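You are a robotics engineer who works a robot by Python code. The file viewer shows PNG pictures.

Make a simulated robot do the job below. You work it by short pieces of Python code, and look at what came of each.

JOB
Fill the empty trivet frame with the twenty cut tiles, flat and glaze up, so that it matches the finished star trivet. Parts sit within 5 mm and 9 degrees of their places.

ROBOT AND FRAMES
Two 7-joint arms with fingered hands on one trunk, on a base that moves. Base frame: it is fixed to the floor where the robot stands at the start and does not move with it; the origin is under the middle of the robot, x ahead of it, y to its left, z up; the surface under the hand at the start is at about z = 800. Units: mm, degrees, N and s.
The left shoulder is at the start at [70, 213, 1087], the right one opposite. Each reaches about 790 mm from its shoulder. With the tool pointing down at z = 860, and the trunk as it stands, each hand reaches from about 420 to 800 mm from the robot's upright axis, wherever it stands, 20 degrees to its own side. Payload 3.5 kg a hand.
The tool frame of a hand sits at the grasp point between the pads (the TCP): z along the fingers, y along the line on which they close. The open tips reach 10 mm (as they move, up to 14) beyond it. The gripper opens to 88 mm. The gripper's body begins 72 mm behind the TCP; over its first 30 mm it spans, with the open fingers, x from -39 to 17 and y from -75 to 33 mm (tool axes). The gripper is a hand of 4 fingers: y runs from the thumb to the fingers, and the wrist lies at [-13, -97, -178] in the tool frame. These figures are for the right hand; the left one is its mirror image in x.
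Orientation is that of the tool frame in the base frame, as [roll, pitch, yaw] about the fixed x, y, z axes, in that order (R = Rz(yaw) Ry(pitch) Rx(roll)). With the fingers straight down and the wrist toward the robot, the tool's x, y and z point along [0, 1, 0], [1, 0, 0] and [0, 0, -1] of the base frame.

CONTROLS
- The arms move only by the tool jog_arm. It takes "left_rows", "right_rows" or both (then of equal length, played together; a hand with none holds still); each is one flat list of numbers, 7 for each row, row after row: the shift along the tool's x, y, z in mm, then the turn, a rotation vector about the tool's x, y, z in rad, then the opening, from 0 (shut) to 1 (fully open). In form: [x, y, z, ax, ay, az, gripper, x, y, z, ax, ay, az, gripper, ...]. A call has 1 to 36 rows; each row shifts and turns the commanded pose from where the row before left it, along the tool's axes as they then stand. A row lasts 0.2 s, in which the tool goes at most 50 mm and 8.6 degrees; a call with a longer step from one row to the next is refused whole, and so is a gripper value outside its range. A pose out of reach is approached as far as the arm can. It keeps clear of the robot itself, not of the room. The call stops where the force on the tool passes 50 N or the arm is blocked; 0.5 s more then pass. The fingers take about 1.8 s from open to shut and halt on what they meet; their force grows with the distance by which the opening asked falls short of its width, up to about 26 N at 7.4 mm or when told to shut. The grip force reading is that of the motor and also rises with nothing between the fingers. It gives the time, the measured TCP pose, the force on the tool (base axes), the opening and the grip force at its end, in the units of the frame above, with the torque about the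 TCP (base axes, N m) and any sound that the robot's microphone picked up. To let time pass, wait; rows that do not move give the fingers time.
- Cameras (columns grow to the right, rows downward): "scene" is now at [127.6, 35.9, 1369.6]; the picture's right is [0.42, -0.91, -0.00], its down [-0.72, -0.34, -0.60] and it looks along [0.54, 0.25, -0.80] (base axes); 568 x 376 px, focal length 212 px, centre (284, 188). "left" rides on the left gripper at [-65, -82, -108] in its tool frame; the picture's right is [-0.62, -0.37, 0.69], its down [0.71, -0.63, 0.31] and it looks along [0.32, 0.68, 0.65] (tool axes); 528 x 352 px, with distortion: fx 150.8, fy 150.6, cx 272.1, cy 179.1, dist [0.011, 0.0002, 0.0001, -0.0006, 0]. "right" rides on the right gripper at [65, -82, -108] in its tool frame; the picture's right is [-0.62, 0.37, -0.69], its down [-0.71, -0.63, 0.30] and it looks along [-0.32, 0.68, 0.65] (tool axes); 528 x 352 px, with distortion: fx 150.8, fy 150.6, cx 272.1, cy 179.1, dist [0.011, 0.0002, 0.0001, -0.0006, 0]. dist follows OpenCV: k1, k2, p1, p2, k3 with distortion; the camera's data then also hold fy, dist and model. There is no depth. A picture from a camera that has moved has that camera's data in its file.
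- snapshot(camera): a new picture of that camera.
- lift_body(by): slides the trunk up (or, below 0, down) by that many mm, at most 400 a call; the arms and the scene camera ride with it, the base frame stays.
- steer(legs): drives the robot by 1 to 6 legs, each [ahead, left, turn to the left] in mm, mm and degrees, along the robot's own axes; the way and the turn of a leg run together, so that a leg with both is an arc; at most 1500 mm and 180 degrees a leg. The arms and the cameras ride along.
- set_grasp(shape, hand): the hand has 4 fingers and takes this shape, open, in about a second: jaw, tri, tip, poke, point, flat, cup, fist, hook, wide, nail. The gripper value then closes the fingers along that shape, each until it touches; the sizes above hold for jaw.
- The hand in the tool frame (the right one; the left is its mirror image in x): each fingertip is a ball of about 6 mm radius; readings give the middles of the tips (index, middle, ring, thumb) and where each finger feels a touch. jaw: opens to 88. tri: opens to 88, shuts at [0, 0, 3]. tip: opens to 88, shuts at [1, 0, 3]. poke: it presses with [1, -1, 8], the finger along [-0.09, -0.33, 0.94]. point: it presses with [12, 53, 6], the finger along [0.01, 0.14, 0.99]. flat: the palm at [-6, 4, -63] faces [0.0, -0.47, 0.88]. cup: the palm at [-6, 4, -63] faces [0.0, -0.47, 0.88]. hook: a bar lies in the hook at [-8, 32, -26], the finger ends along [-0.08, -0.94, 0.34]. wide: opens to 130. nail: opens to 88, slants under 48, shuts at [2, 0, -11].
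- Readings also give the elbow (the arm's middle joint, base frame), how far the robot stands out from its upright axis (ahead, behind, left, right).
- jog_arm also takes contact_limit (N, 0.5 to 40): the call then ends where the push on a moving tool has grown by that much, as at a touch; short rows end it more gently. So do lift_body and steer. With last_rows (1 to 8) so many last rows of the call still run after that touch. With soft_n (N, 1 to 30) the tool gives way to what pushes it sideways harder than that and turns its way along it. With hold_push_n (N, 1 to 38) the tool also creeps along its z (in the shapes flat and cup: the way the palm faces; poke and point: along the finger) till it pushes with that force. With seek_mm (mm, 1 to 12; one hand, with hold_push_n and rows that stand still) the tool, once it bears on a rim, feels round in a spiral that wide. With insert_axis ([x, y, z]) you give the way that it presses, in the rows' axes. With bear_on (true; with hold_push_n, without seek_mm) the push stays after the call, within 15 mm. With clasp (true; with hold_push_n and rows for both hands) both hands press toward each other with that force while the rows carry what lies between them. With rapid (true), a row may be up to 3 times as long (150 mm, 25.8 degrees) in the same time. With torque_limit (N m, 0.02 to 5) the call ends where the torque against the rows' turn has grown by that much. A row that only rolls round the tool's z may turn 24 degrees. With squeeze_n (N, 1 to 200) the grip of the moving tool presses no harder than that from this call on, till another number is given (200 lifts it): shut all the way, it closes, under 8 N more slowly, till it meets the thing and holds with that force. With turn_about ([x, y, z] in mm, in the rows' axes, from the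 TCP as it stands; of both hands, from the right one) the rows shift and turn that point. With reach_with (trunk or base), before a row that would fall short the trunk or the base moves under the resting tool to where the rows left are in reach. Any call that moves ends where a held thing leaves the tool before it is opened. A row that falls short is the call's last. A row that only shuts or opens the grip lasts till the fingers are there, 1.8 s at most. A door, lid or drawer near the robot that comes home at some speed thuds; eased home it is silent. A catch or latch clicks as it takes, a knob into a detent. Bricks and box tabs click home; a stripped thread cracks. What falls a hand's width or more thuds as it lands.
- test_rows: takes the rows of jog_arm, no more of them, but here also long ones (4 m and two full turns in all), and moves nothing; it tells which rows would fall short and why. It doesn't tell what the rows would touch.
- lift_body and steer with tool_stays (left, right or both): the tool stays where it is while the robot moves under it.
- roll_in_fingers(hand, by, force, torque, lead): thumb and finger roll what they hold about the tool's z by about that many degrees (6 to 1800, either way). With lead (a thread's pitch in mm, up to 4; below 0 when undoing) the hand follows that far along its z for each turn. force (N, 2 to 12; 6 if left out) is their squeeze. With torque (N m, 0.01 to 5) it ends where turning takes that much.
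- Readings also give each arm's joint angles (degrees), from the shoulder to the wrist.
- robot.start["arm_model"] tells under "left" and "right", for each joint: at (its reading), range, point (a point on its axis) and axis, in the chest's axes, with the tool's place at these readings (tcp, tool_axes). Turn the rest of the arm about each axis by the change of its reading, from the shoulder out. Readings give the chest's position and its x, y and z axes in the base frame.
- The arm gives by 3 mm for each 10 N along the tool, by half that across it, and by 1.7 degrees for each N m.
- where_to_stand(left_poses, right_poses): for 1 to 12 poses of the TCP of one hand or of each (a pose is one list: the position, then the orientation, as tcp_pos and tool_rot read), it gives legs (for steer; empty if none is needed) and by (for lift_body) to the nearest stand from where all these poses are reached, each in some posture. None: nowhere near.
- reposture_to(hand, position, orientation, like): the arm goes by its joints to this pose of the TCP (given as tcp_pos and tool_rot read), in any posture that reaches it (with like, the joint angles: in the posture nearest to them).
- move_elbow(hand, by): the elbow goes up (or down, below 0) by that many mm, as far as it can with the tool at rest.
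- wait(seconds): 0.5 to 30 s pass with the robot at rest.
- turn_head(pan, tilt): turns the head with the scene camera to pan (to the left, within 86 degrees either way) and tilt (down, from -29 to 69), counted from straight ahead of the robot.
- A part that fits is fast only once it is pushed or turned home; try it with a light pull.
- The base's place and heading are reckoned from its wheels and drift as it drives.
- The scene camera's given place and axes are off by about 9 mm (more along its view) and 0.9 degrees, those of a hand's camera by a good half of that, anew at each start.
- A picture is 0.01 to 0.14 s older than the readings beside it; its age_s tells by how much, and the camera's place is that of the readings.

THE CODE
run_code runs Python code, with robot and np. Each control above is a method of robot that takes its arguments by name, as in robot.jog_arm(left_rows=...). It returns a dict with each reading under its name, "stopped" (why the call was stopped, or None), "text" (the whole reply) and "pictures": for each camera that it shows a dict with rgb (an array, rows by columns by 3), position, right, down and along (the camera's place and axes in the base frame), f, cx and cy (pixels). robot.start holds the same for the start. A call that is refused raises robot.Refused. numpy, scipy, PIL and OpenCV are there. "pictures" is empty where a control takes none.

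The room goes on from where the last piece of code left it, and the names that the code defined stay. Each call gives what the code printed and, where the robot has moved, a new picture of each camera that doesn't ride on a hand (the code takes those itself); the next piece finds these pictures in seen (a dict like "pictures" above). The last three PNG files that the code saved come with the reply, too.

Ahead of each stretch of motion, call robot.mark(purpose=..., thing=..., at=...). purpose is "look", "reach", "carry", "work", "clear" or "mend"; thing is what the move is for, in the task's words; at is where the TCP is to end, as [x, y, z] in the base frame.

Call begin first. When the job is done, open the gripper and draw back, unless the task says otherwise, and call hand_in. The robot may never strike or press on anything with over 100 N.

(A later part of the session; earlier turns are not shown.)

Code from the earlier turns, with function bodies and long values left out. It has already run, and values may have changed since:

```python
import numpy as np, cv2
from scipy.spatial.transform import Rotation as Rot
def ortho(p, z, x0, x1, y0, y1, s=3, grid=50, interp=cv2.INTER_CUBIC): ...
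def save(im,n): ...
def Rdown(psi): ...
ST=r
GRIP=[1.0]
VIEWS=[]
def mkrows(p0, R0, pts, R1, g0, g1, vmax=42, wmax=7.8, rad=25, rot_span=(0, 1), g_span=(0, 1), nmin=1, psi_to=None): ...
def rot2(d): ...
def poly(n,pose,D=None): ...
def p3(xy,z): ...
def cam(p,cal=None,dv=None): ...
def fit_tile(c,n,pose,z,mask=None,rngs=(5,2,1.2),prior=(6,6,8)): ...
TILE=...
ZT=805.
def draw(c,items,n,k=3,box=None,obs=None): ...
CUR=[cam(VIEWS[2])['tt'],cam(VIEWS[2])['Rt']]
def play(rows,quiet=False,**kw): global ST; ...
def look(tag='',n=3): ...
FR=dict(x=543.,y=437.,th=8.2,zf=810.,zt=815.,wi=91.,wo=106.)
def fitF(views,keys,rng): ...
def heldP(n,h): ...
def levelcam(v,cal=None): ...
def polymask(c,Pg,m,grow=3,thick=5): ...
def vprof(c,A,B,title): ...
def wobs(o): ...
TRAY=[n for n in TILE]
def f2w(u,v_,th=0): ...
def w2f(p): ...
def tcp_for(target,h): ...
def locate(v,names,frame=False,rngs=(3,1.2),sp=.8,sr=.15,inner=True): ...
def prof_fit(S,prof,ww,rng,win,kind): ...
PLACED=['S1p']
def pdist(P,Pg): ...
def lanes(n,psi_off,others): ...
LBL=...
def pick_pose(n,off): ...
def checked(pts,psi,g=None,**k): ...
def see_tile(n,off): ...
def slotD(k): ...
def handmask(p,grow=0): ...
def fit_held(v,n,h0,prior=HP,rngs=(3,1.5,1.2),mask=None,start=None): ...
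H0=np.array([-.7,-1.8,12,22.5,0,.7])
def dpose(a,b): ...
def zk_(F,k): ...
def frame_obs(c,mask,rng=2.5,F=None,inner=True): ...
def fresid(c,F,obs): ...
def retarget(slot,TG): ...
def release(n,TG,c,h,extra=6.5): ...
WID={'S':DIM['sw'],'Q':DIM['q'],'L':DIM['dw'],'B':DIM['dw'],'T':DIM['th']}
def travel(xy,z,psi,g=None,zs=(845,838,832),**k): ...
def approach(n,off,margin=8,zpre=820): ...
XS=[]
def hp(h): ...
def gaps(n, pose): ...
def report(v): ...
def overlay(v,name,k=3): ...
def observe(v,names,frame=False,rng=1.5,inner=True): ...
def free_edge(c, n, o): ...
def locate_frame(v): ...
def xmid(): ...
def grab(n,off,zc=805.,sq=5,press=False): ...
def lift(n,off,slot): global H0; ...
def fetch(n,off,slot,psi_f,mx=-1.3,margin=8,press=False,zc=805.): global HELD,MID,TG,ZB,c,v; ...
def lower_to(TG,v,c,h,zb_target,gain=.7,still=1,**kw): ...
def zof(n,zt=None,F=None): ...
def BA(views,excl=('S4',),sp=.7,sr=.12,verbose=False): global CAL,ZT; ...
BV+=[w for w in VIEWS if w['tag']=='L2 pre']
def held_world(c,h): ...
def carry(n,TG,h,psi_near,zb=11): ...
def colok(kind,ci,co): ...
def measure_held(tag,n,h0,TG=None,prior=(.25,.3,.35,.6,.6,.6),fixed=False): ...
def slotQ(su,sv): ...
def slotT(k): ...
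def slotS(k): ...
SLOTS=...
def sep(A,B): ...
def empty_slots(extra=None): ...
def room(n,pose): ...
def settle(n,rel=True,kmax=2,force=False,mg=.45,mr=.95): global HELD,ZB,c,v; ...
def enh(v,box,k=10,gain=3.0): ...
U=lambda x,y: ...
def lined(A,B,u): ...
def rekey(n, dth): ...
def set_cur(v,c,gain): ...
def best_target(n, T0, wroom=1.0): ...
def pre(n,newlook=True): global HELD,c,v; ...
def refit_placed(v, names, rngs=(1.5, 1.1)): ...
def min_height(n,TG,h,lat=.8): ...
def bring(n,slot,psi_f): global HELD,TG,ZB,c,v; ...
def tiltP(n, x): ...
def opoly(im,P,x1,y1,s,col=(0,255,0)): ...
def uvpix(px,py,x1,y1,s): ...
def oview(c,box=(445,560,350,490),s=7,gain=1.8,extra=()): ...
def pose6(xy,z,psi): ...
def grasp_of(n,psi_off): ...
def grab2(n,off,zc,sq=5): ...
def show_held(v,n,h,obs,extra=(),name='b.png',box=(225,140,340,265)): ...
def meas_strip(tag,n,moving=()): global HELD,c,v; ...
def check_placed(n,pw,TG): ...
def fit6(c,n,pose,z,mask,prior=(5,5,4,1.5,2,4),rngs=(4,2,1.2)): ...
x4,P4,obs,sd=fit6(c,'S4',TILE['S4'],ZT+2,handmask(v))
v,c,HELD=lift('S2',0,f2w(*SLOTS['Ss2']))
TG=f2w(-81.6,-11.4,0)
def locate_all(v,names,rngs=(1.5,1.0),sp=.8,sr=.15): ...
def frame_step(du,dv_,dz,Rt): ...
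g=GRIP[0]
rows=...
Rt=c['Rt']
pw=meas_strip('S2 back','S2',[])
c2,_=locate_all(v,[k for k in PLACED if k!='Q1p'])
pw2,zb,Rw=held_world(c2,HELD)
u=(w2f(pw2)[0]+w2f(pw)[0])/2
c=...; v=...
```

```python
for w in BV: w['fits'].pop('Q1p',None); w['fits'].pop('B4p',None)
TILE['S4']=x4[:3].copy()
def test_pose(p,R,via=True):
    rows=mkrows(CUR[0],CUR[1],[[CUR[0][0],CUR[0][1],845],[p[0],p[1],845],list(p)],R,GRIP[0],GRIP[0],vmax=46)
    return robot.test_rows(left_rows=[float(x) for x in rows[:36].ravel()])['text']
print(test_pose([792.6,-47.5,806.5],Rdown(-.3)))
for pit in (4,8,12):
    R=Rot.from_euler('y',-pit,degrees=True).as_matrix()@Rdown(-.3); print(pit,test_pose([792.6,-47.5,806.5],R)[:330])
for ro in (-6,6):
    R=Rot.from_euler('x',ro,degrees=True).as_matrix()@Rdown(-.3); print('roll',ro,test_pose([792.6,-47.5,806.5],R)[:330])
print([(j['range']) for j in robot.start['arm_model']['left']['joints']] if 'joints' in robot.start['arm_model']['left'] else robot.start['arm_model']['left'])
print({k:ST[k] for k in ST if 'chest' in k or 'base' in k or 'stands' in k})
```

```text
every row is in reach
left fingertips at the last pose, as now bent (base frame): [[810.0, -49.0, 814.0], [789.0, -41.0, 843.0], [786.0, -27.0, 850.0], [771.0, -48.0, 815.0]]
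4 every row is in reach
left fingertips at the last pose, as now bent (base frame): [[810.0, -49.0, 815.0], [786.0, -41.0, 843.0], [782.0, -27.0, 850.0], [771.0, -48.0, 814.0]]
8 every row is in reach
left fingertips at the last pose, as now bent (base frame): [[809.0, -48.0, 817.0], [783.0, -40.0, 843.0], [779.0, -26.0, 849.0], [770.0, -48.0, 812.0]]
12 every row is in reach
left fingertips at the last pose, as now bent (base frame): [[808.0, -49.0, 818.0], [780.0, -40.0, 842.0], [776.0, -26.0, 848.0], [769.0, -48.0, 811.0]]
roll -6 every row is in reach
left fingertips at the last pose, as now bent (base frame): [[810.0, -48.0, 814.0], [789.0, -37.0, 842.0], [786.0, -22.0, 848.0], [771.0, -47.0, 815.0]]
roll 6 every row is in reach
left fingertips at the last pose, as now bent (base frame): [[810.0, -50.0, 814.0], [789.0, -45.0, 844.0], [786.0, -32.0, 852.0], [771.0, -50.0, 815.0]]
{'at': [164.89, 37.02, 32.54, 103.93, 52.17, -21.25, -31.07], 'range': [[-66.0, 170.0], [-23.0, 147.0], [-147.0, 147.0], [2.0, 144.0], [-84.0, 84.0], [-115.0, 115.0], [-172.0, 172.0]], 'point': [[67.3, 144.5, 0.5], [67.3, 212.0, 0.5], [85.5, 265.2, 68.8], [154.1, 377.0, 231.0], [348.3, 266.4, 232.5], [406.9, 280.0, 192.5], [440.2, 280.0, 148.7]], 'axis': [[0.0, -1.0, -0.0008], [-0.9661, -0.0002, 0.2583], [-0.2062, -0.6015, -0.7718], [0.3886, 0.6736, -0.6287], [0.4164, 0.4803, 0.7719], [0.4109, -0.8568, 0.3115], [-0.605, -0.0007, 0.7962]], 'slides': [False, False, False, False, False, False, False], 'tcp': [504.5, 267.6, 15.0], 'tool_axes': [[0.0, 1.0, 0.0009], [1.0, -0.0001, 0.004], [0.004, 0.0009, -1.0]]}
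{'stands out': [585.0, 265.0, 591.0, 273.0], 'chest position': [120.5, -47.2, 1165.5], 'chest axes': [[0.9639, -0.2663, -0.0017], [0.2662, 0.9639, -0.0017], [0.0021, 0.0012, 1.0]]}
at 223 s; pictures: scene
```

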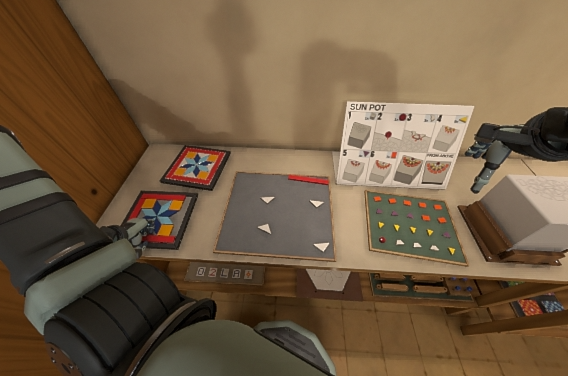

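```python
w=[w for w in VIEWS if w['tag']=='S2 above'][-1]; cw=cam(w)
o1=ortho(cw,805,700,950,-250,100,s=4,grid=50); save(o1,'a.png')
```

```text
at 223 s; pictures: a.png
```

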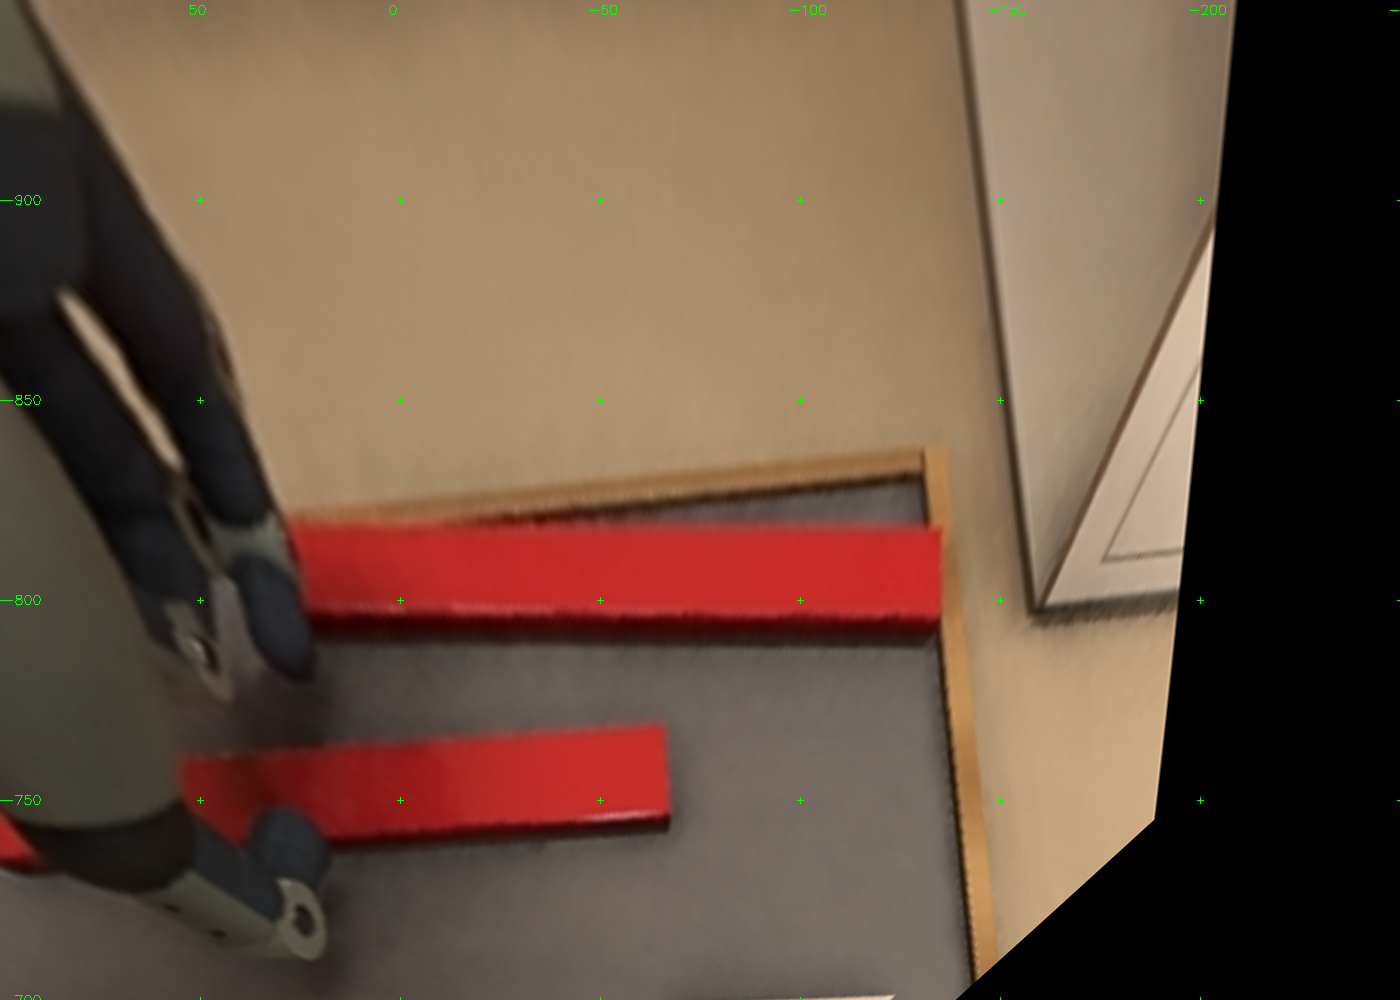

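```python
n='S4'; MID=np.array([-1.5,-.5,0]); CUR[:]=[c['tt'],c['Rt']]
xy,psi,w=pick_pose(n,0)
robot.mark(purpose='reach',thing=LBL['S'],at=[float(xy[0]),float(xy[1]),807.])
travel(xy,821.5,psi,g=(w+8)/88,rot_span=(.06,.92),g_span=(.08,.6),vmax=46)
v=look('S4 above'); c0=cam(v); hm=handmask(v)
x4b,P4,obs,sd=fit6(c0,'S4',TILE['S4'],818.25,hm,prior=(5,5,4,3,1,1.5)); print('raw cam',x4b.round(2),sd.round(2),len(obs),c0['tt'].round(2))
c=locate(v,['T2','T1'],rngs=(5,2,1.2))
x4b,P4,obs,sd=fit6(c,'S4',TILE['S4'],818.25,hm,prior=(5,5,4,1.,1,1.5)); print(x4b.round(2),sd.round(2),len(obs))
draw(c,[p3(poly(t,TILE[t]),ZT) for t in TRAY if t!='S4']+[P4],'a.png',3,None,obs)
```

```text
t 227.0 stop None pos [790.9, -48.8, 817.4] rot [-179.8, -0.4, 89.4] F [1.0, 0.1, -0.5] gap 29.1 gf 0.0 tips [-1.8, 20.0, -10.1] [-0.8, -21.3, -12.3]
  rows 16 ztr 845 bow 0 q [105.5, -0.7, 13.6, 70.7, 22.0, 2.4, 8.1] elbow [518.2, 49.6, 1218.2]
raw cam [792.98 -50.36  -0.28 817.48   0.26   0.37] [1.43 0.28 0.65 1.87 0.79 1.17 0.1 ] 27 [789.23 -50.03 818.45]
 loc S4 above dv [ 1.19  0.21 -0.89  0.01 -0.04 -0.02] sd [0.09 0.16 0.37] rms 0.4 n 22 | tcp [790.42 -49.82 817.56] psi -0.68 vs cmd [-2.69 -2.42 -3.94]
[793.13 -50.    -0.27 817.97   0.3    1.21] [0.74 0.23 0.67 0.96 0.8  0.74 0.12] 27
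at 227 s; pictures: scene, a.png
```

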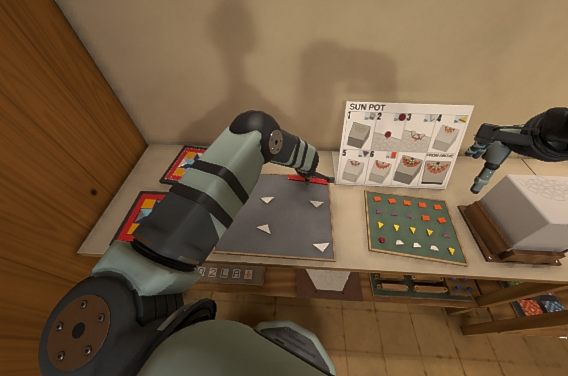

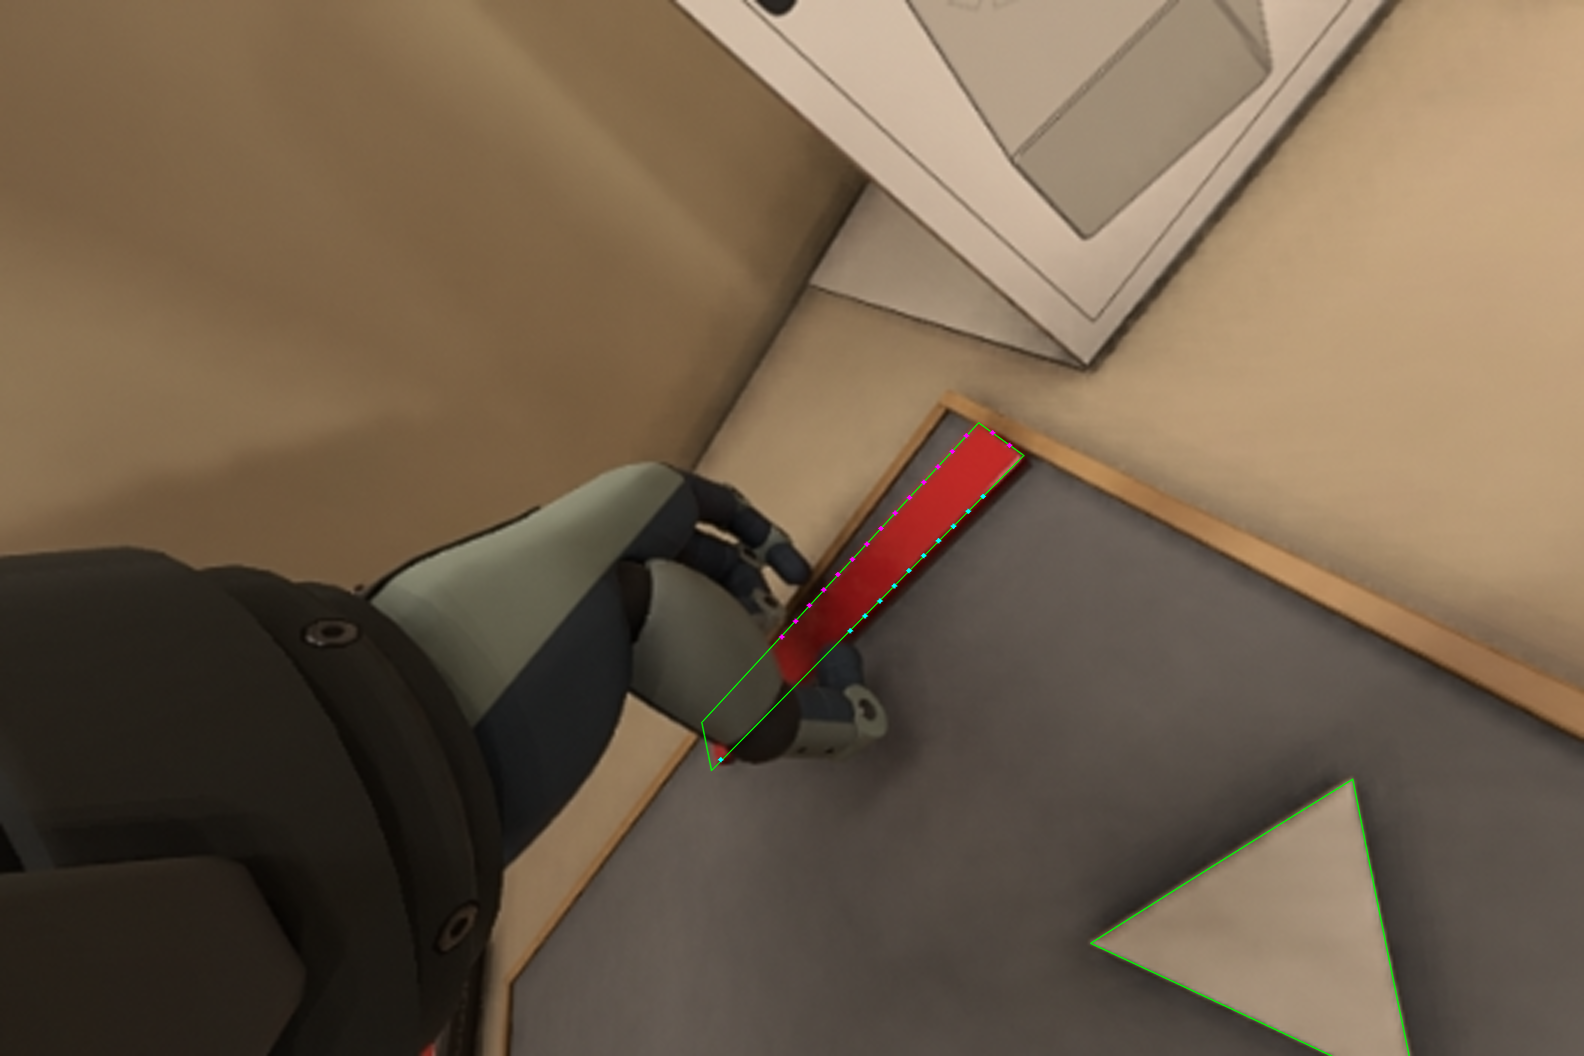

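```python
TILE['S4']=np.array([793.05,-49.9,-.3]); set_cur(v,c,.8); g=GRIP[0]
xy,psi,w=pick_pose('S4',0)
rows=mkrows(CUR[0],CUR[1],[[xy[0],xy[1],815.5],[xy[0],xy[1],809.]],Rdown(psi),g,g,vmax=4.5,rad=2,rot_span=(0,.5))
r=play(np.r_[rows,[[0,0,0,0,0,0,g]]]); print(r.get('left_touch'))
v=look('S4 above2'); c=locate(v,['T2'],rngs=(5,2,1.2))
x4c,P4,obs,sd=fit6(c,'S4',TILE['S4'],818.1,handmask(v),prior=(3,3,2,.7,1,1.5)); print(x4c.round(2),sd.round(2),len(obs), 'aim',xy.round(2))
draw(c,[P4],'a.png',6,(205,80,365,285),obs)
```

```text
t 227.9 stop None pos [794.3, -46.6, 809.4] rot [-179.9, 0.1, 89.8] F [0.9, -0.4, 0.0] gap 29.1 gf 0.0 tips [-1.8, 20.0, -10.1] [-0.8, -21.3, -12.3]
None
 loc S4 above2 dv [ 0.38 -0.15 -0.32  0.   -0.02 -0.01] sd [0.09 0.15 0.33] rms 0.54 n 26 | tcp [793.76 -47.68 809.51] psi -0.22 vs cmd [0.2  0.73 0.51]
[794.41 -50.11  -0.98 816.75  -0.43   0.6 ] [0.51 0.24 0.5  0.64 0.6  0.72 0.1 ] 27 aim [793.56 -48.4 ]
at 228 s; pictures: scene, a.png
```

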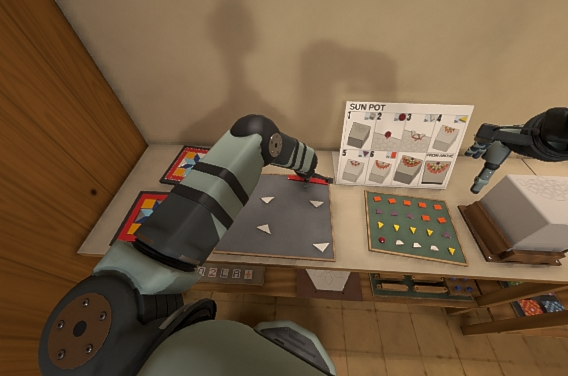

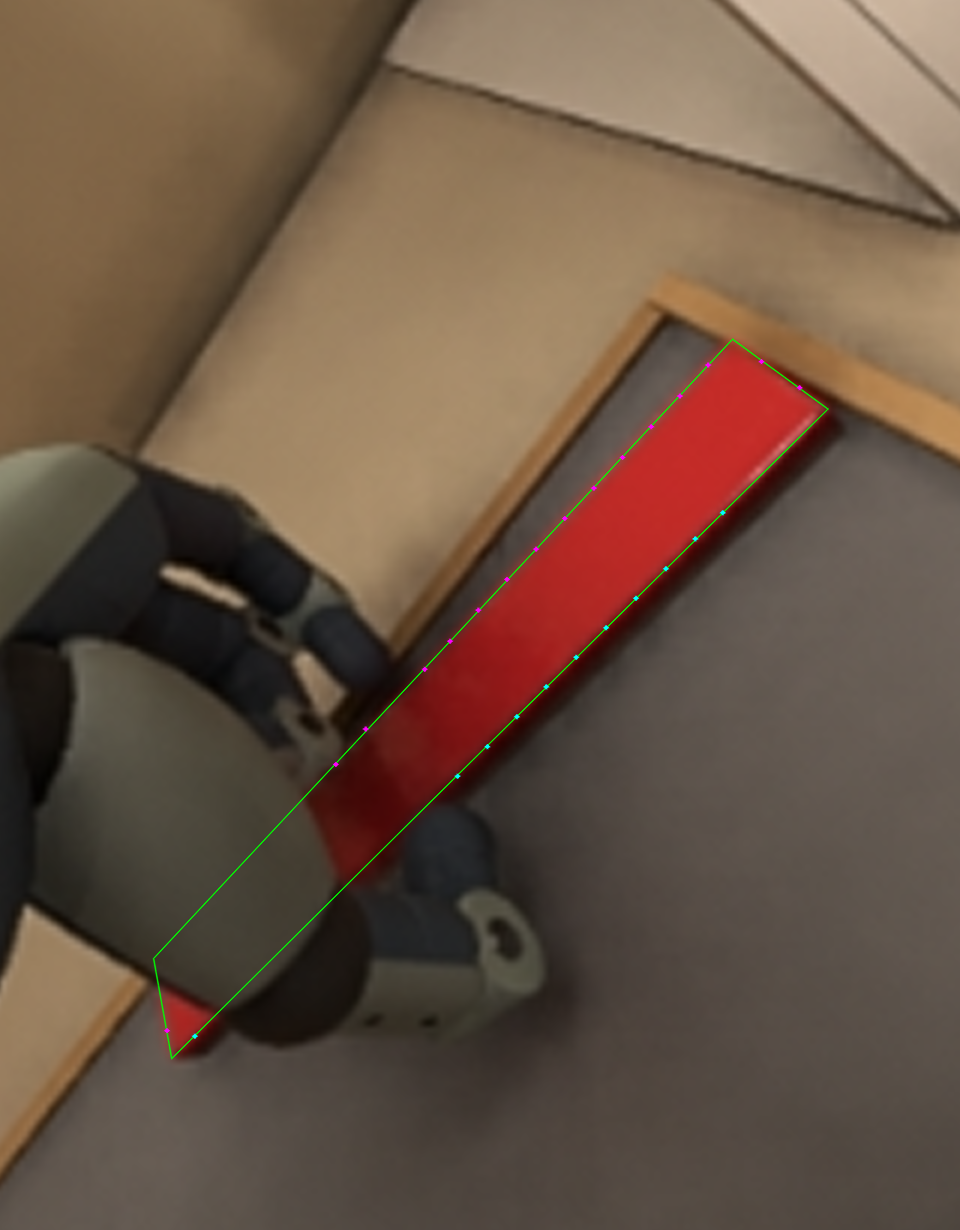

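```python
x4c,P4,obs,sd=fit6(c,'S4',TILE['S4'],817,handmask(v),prior=(3,3,2,3,1,1.5)); print(x4c.round(2),sd.round(2),len(obs))
w1=[w for w in VIEWS if w['tag']=='S2 above'][-1]; w2=[w for w in VIEWS if w['tag']=='S3 above'][-1]; w3=[w for w in VIEWS if w['tag']=='S4 above'][-1]
for w in (w1,w2,w3,v):
    pose,o,sd=fit_tile(cam(w),'S4',x4c[:3],ZT,handmask(w),rngs=(4,2,1.2)); print(w['tag'],pose.round(2),sd.round(2))
ims=[]
for z in (808.6,811.6):
    row=[]
    for w in (w1,v):
        o1=ortho(cam(w),z,780,840,-145,-35,s=8,grid=10); row.append(np.clip(255*(o1*1.4/255.)**.8,0,255).astype(np.uint8))
    ims.append(np.hstack(row))
save(np.vstack(ims),'a.png')
```

```text
[794.81 -50.22  -0.6  816.21  -0.02   0.03] [0.52 0.25 0.51 0.66 0.63 0.74 0.1 ] 27
S2 above [795.02 -50.15  -0.34] [0.09 0.12 0.1  0.26]
S3 above [794.81 -50.32  -0.82] [0.24 0.27 0.31 0.22]
S4 above [794.56 -50.18  -0.55] [0.1  0.18 0.13 0.13]
S4 above2 [794.91 -50.22  -0.6 ] [0.09 0.15 0.11 0.13]
at 228 s; pictures: a.png
```

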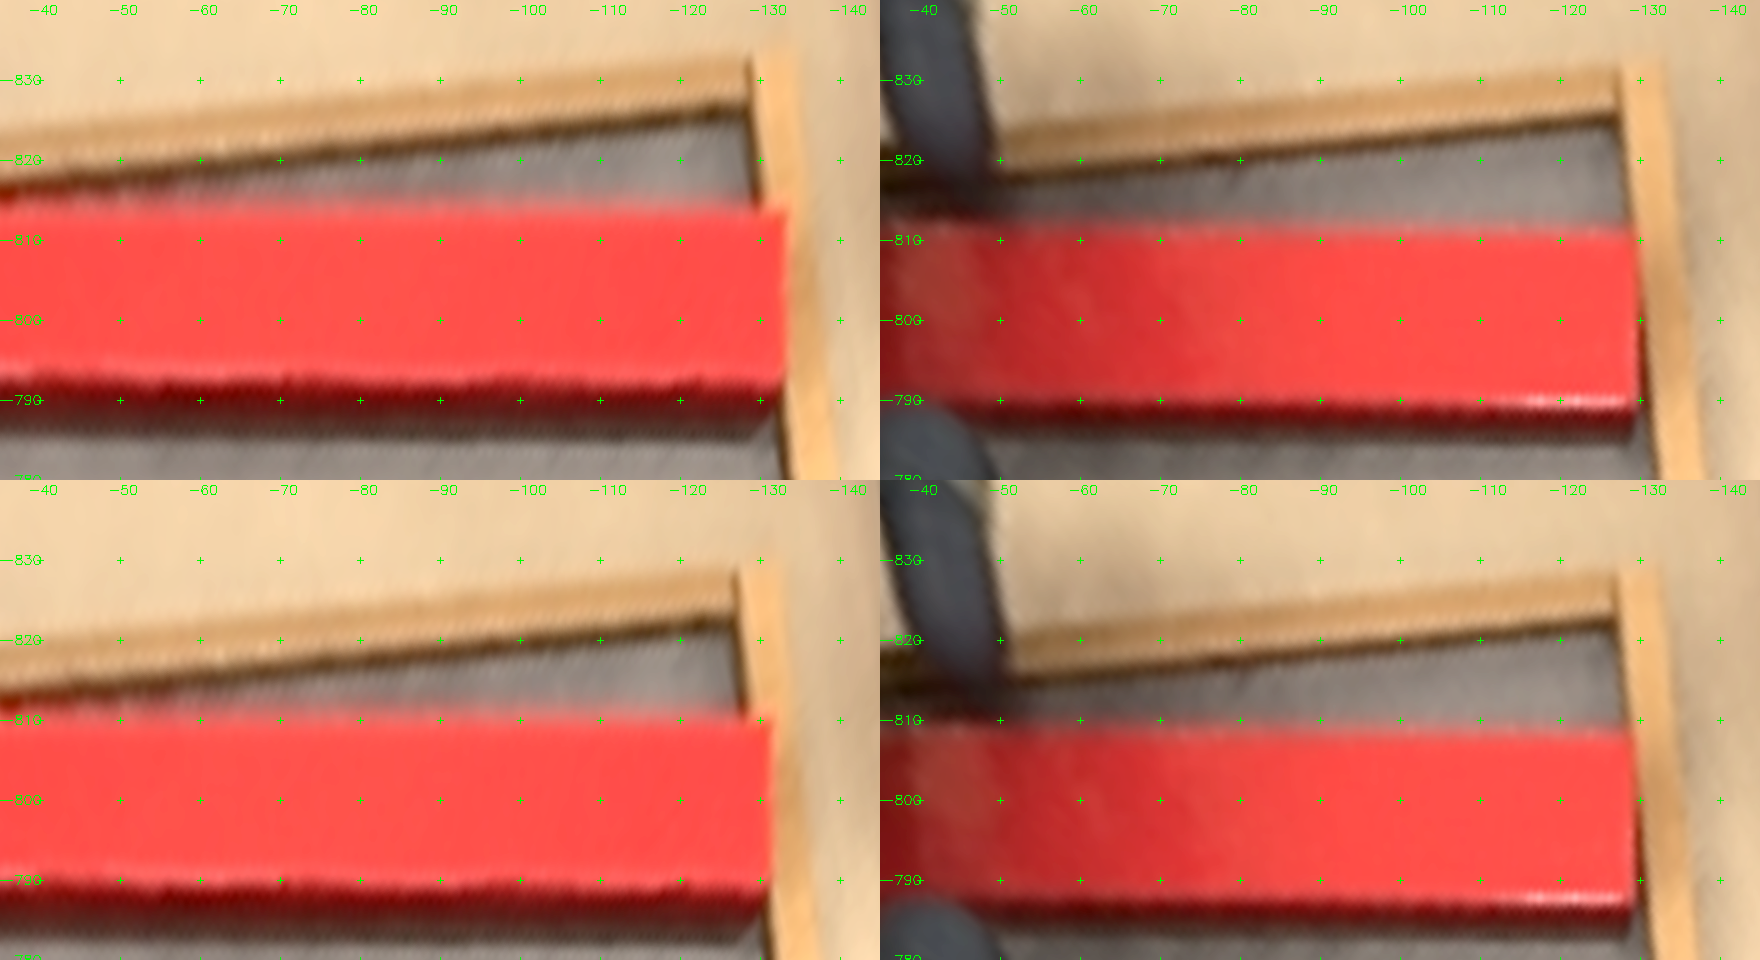

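```python
TILE['S4']=np.array([794.9,-50.2,-.55]); set_cur(v,c,.7); g=GRIP[0]
xy,psi,w=pick_pose('S4',0)
pts=[[791.2,xy[1],808.],[790.3,xy[1],804.9]]
rows=mkrows(CUR[0],CUR[1],pts,Rdown(psi),g,g,vmax=3.,rad=1.,rot_span=(0,.5)); print(len(rows))
r=play(np.r_[rows,[[0,0,0,0,0,0,g]],[[0,0,0,0,0,0,0]]*2],squeeze_n=5); print('  touch',r.get('left_touch'))
if r['stopped'] or r['left_finger_gap']<w-8: raise RuntimeError('grasp?')
TILE['S4'][0]=789.5
def lift(n,off,slot,names=None):
    global H0
    robot.mark(purpose='carry',thing=LBL[n[0]],at=[float(slot[0]),float(slot[1]),813.])
    r=play([[0,0,-8,0,0,0,0]]*2); print('  touch',r.get('left_touch'))
    if r['stopped'] or r['left_finger_gap']<WID[n[0]]-9: raise RuntimeError('lost?')
    if n in TRAY: TRAY.remove(n)
    XS.clear(); mid,psi,w=grasp_of(n,off); e=rot2(-psi)@(TILE[n][:2]-mid)
    H0=np.array([-.7+e[0],MID[0]-1+e[1],11.,-off,0,.7])
    v=look(n+' lifted'); h,obs,sd=fit_held(v,n,hp(H0),rngs=(4,2,1.5)); v['h']=h; v['hobs']=obs
    print(' held',h.round(2),'sd',None if sd is None else sd.round(2),len(obs))
    v['mask']=polymask(levelcam(v),heldP(n,h),handmask(v),grow=2,thick=7)
    v['dv']=np.zeros(6); c=cam(v); set_cur(v,c,.5)
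    show_held(v,n,h,obs,name='a.png')
    if len(obs)<5 or h[2]<7.8: raise RuntimeError('held fit')
    return v,c,h
v,c,HELD=lift('S4',0,f2w(*SLOTS['Ss3']))
```

```text
3
t 230.2 stop None pos [792.9, -46.6, 805.8] rot [179.6, 0.0, 89.3] F [-0.5, 0.3, 0.6] gap 16.4 gf 5.5 tips [-2.1, 13.3, -9.2] [-1.4, -16.4, -12.2]
  touch [[-1.1, 8.1, -8.9], None, None, [-1.2, -11.2, -9.7]]
t 231.0 stop None pos [790.7, -46.9, 821.6] rot [179.5, 0.1, 89.4] F [1.2, 0.2, -2.2] gap 15.8 gf 4.5 tips [-2.1, 13.3, -9.2] [-1.7, -15.2, -10.8]
  touch [[0.0, 9.7, -7.3], None, None, [-0.2, -11.7, -5.4]]
 held [-1.31 -2.56  8.2  -0.03  3.27 -7.13] sd [0.48 0.25 0.63 0.36 0.63 1.05 0.26] 39
at 231 s; pictures: scene, a.png
```

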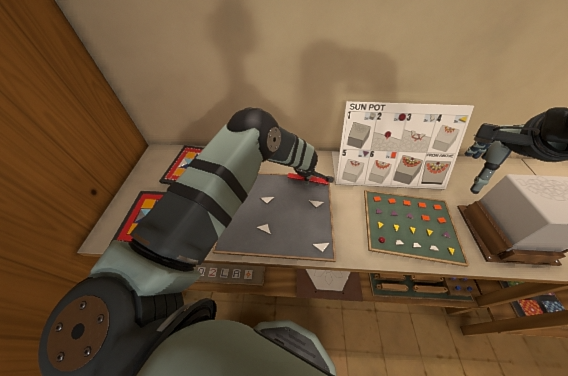

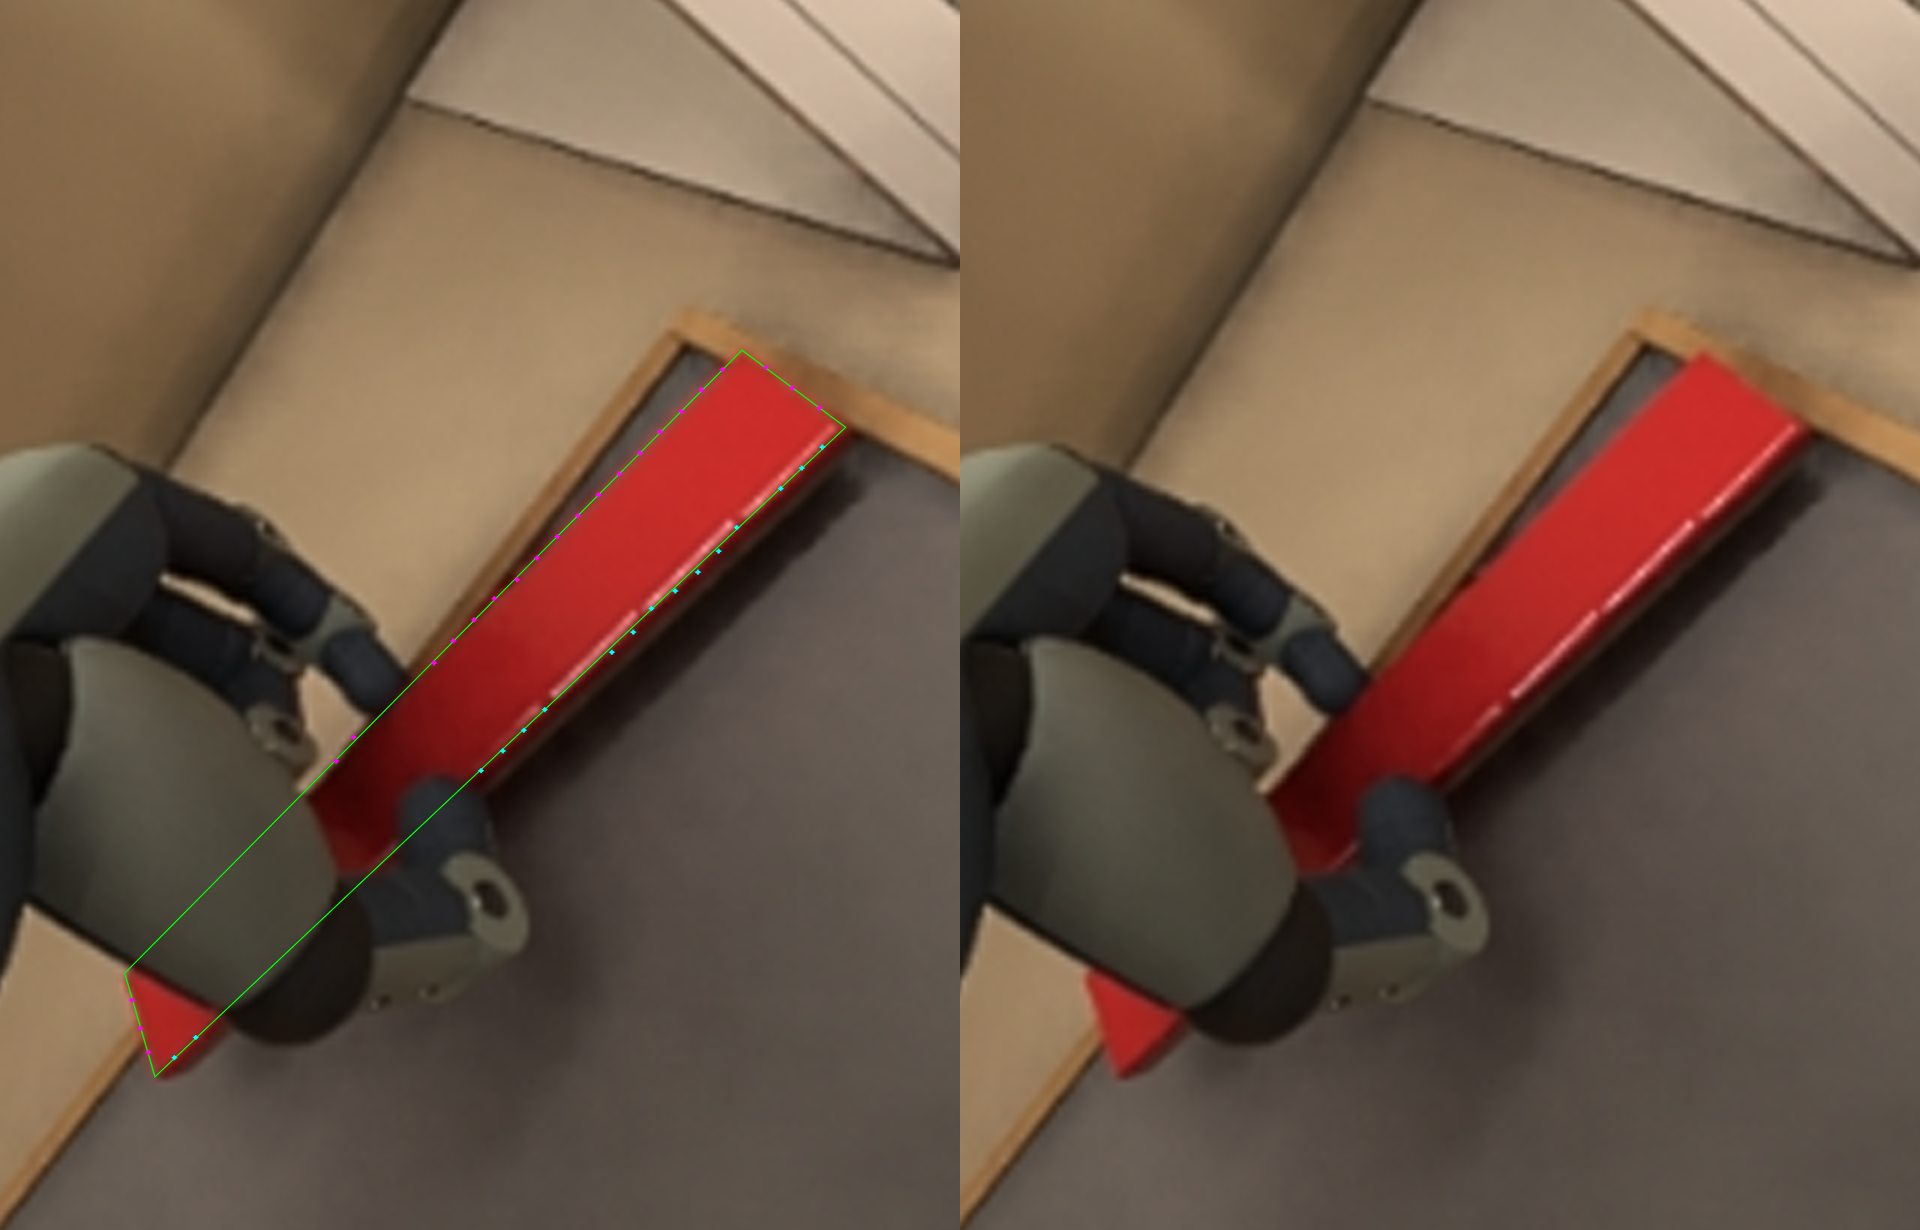

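```python
g=GRIP[0]; p=CUR[0].copy()
robot.mark(purpose='mend',thing=LBL['S'],at=[float(p[0]-20),float(p[1]+3),805.])
rows=mkrows(CUR[0],CUR[1],[[p[0]-18,p[1]+3,p[2]-5],[p[0]-20,p[1]+3,808.2]],Rdown(-.5),g,g,vmax=7,rad=8)
r=play(np.r_[rows,[[0,0,0,0,0,0,g]],[[0,0,0,0,0,0,28.5/88]]*2]); print(r.get('left_touch'))
v=look('S4 set'); c=locate(v,['T2'],rngs=(5,2,1.2))
pose,obs,sd=fit_tile(c,'S4',np.array([c['tt'][0]-1.3,c['tt'][1]-2.,-.5]),ZT,handmask(v),rngs=(4,2,1.2)); print(pose.round(2),sd.round(2),len(obs)); TILE['S4']=pose
print(fit6(c,'S4',pose,ZT,handmask(v),prior=(3,3,2,3,1,1.5))[0].round(2))
draw(c,[p3(poly('S4',pose),ZT)],'a.png',6,(205,80,365,285),obs)
```

```text
t 233.8 stop None pos [772.2, -43.2, 807.3] rot [179.9, -0.2, 89.6] F [0.3, 0.3, 1.1] gap 28.6 gf 0.0 tips [-0.7, 20.8, -10.5] [-1.2, -21.3, -11.2]
None
 loc S4 set dv [-0.08 -0.24  0.23  0.01  0.01 -0.1 ] sd [0.08 0.14 0.3 ] rms 0.25 n 30 | tcp [771.61 -44.29 807.14] psi -0.41 vs cmd [ 1.9   0.39 -1.06]
[770.06 -46.76   0.55] [0.08 0.09 0.1  0.24] 25
[770.67 -46.85   0.65 815.35   0.12  -0.  ]
at 234 s; pictures: scene, a.png
```

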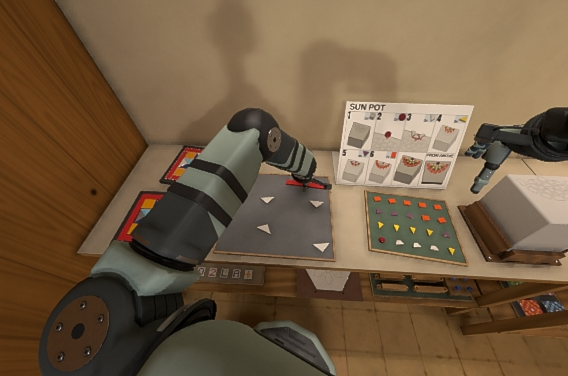

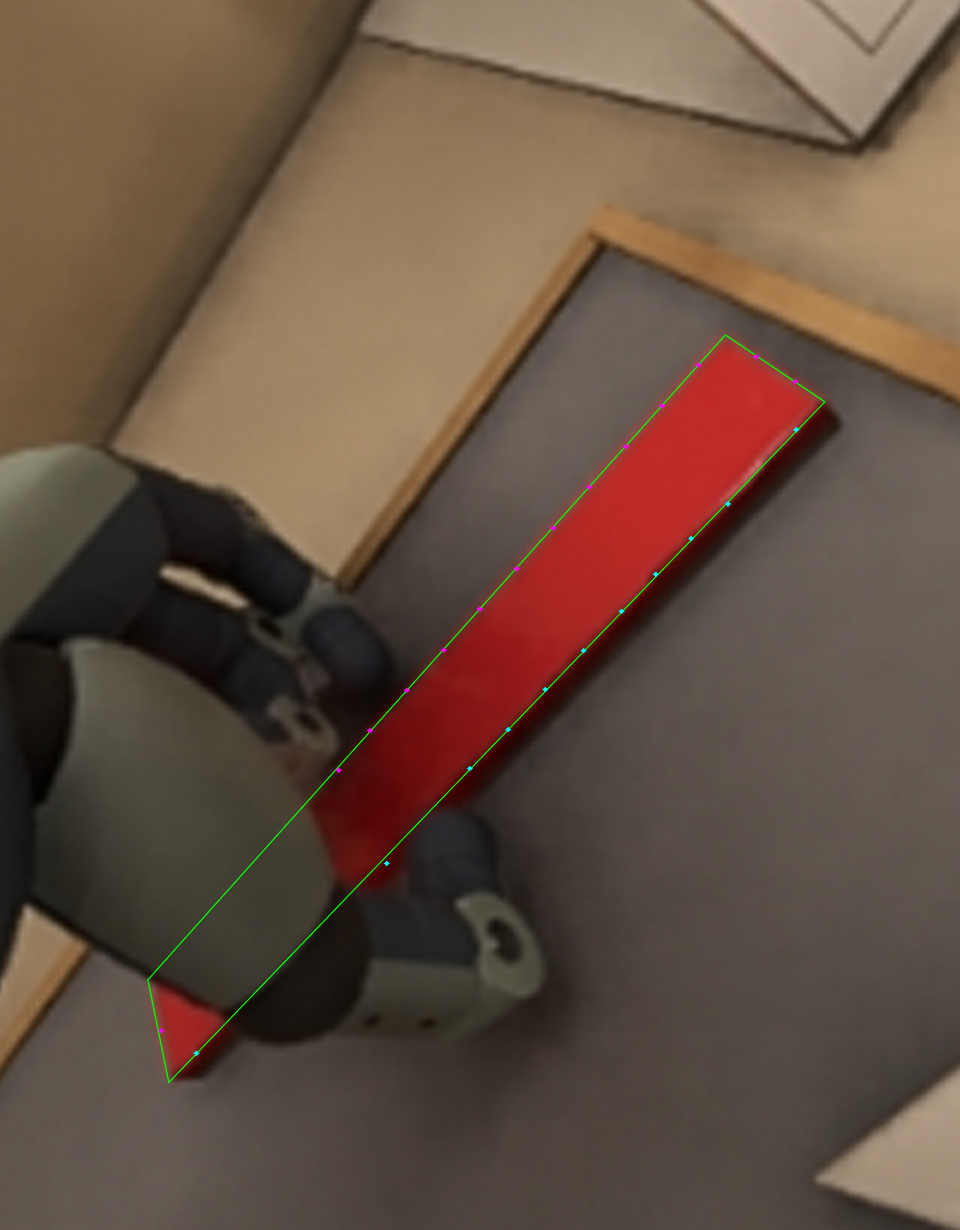

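```python
set_cur(v,c,.7); g=GRIP[0]; xy,psi,w=pick_pose('S4',0)
rows=mkrows(CUR[0],CUR[1],[[xy[0],xy[1],804.8]],Rdown(psi),g,g,vmax=3.)
r=play(rows,quiet=True)
r=play([[0,0,0,0,0,0,g]]*2+[[0,0,0,0,0,0,0]]*2,hold_push_n=2.5,squeeze_n=5); CUR[0]=np.r_[xy,r['left_tcp_pos'][2]-1.]; print('  touch',r.get('left_touch'))
if r['stopped'] or r['left_finger_gap']<w-8: raise RuntimeError('grasp?')
v,c,HELD=lift('S4',0,f2w(*SLOTS['Ss3']))
```

```text
t 236.2 stop None pos [772.8, -45.0, 802.8] rot [-179.9, -0.1, 90.7] F [1.1, 0.6, 1.7] gap 18.2 gf 5.1 tips [-2.0, 13.7, -11.1] [-2.1, -16.4, -12.9]
  touch [[-3.3, 10.5, -7.8], None, None, [-1.6, -10.6, -11.7]]
t 237.0 stop None pos [772.0, -43.9, 818.0] rot [-179.9, -0.1, 90.7] F [-0.6, -1.1, -0.5] gap 16.9 gf 4.8 tips [-2.8, 13.4, -10.3] [-2.1, -16.4, -12.9]
  touch [[-1.8, 9.7, -10.5], None, None, [-2.1, -11.8, -11.7]]
 held [-0.67 -1.81 12.25 -0.68 -0.38  0.5 ] sd [0.31 0.14 0.38 0.31 0.35 0.51 0.09] 39
at 237 s; pictures: scene, a.png
```

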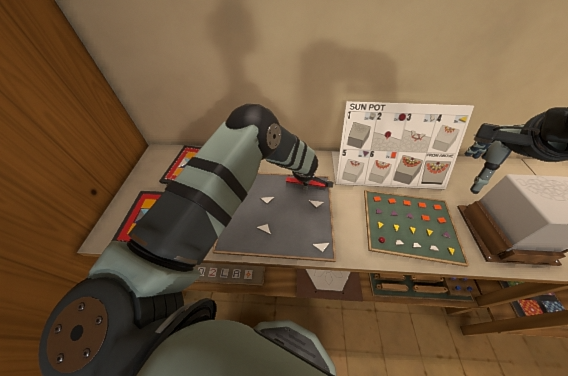

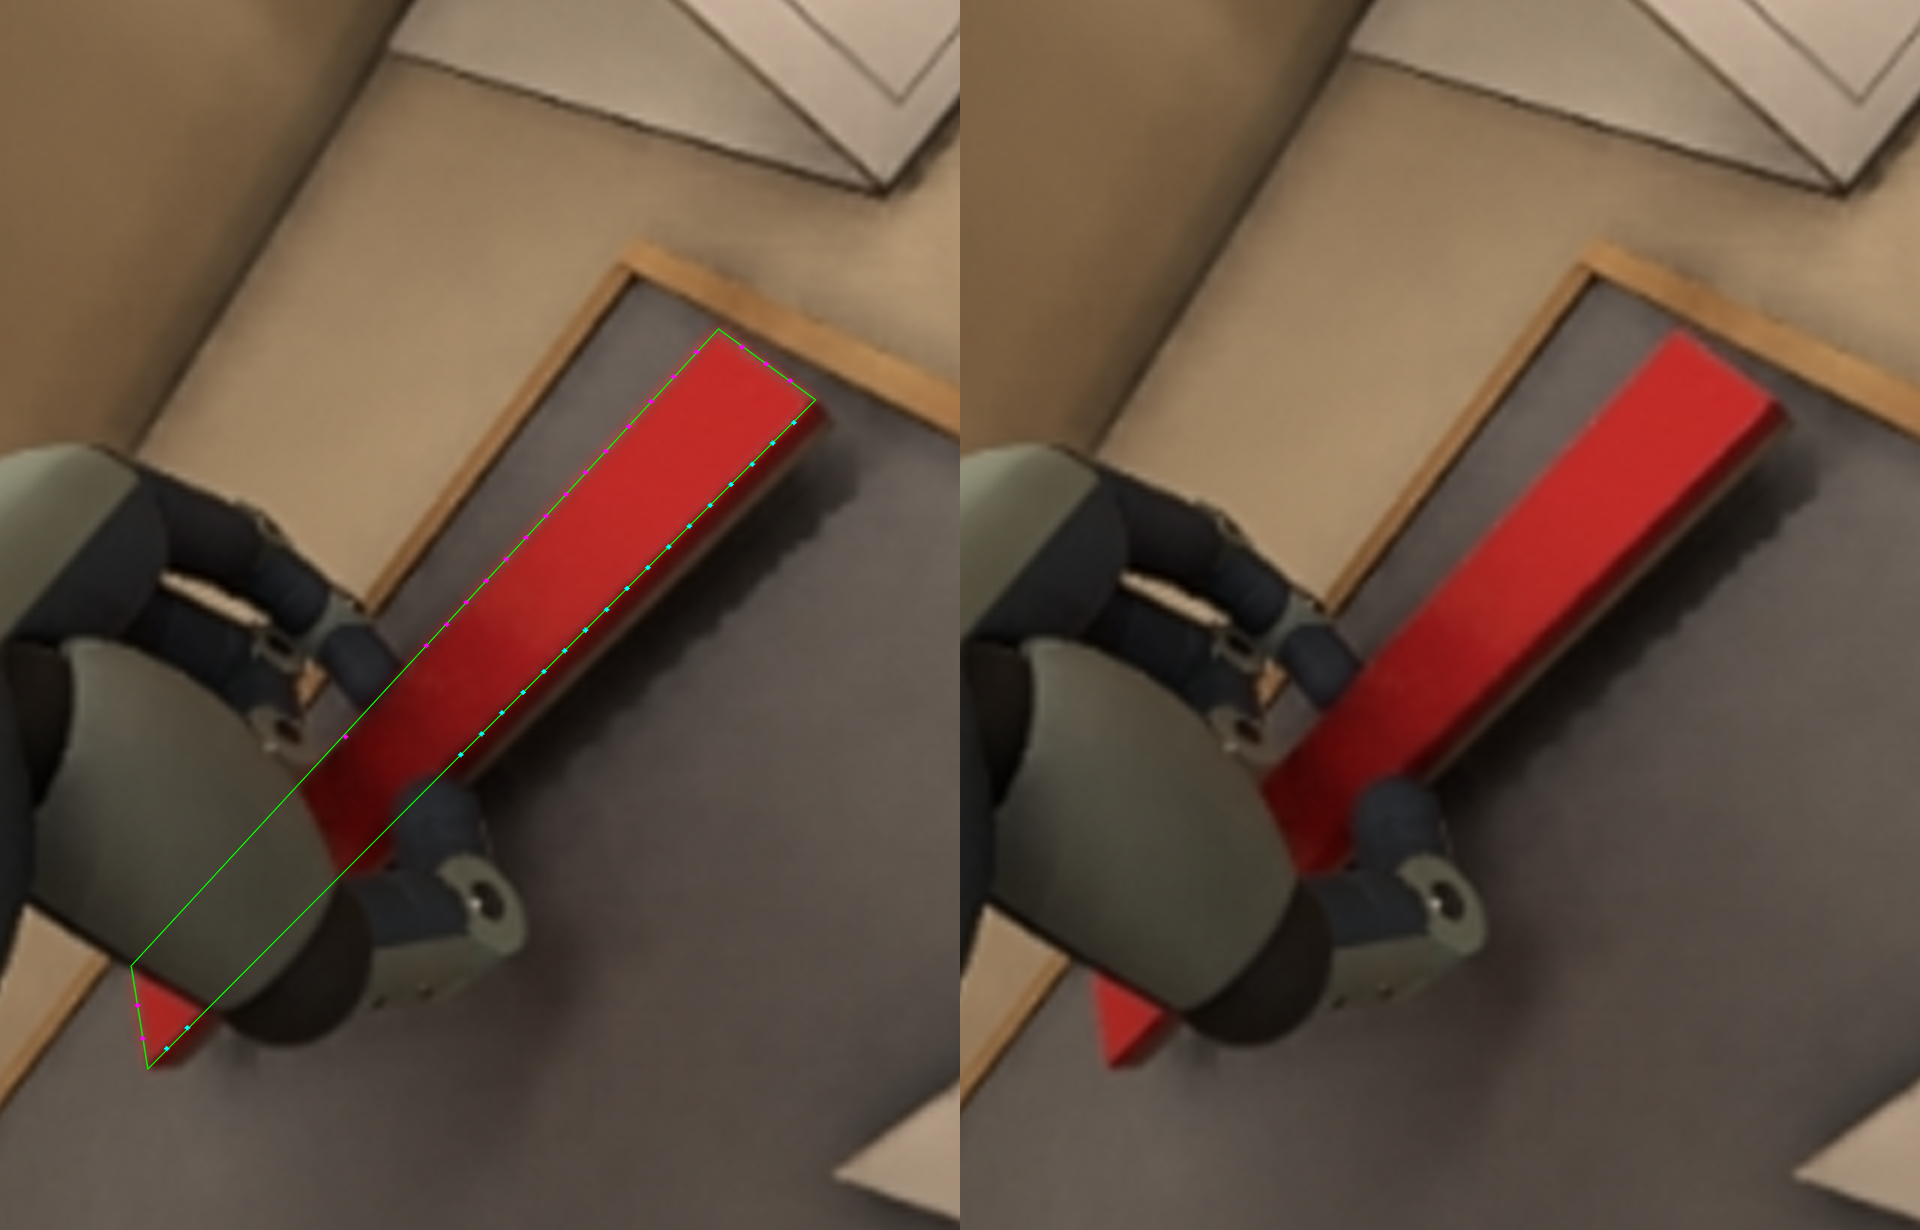

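```python
bring('S4',np.array([11.2,-80.1,90]),90)
refit_placed(v,['Q1p','Q3p','B2p','L2p','S2p','S1p'])
print(gaps('S4',TG))
```

```text
release height (5.5, 'index B2p') psi 97.75841410233592
t 241.3 stop None pos [555.3, 361.2, 820.6] rot [-179.8, -0.1, -172.3] F [-0.9, -0.1, -0.2] gap 17.1 gf 4.8 tips [-2.8, 13.4, -10.3] [-2.1, -16.4, -12.9]
  rows 16 ztr 845 bow 0 q [123.0, 38.4, -4.3, 109.9, 51.6, 3.5, 74.9] elbow [491.1, 262.0, 1267.3]
  touch [[-1.9, 9.7, -9.8], None, None, [-2.5, -10.9, -12.0]]
 lifted [-0.67 -1.81 12.25 -0.68 -0.38  0.5 ] 
 loose  [-0.53 -1.91 12.11 -0.27  0.12  0.3 ] [0.34 0.17 0.44 0.67 0.83 0.58 0.08] 32 
 tight  [-0.66 -1.81 12.26 -0.6  -0.31  0.56] 0.09
 loc S4 pre dv [-0.49  0.29  0.21 -0.09 -0.05 -0.06] sd [0.11 0.42 0.21] rms 0.43 n 45 | tcp [554.95 360.18 820.11] psi 97.66 vs cmd [-0.02 -2.84 -0.11]
 in frame [ 10.86 -82.78  90.15] bottom over floor 12.32 off target [-0.34 -2.68  0.15]
   S1p [80.28 10.06  0.11] chg [-0.01  0.08  0.13] 11 [0, 1, 2]
{'S1p': 1.4, 'B2p': 3.6, 'L2p': 3.4, 'Q3p': 2.0, 'Q1p': 1.3, 'S2p': 1.6, 'wall': 0.8}
at 241 s; pictures: scene, b.png
```

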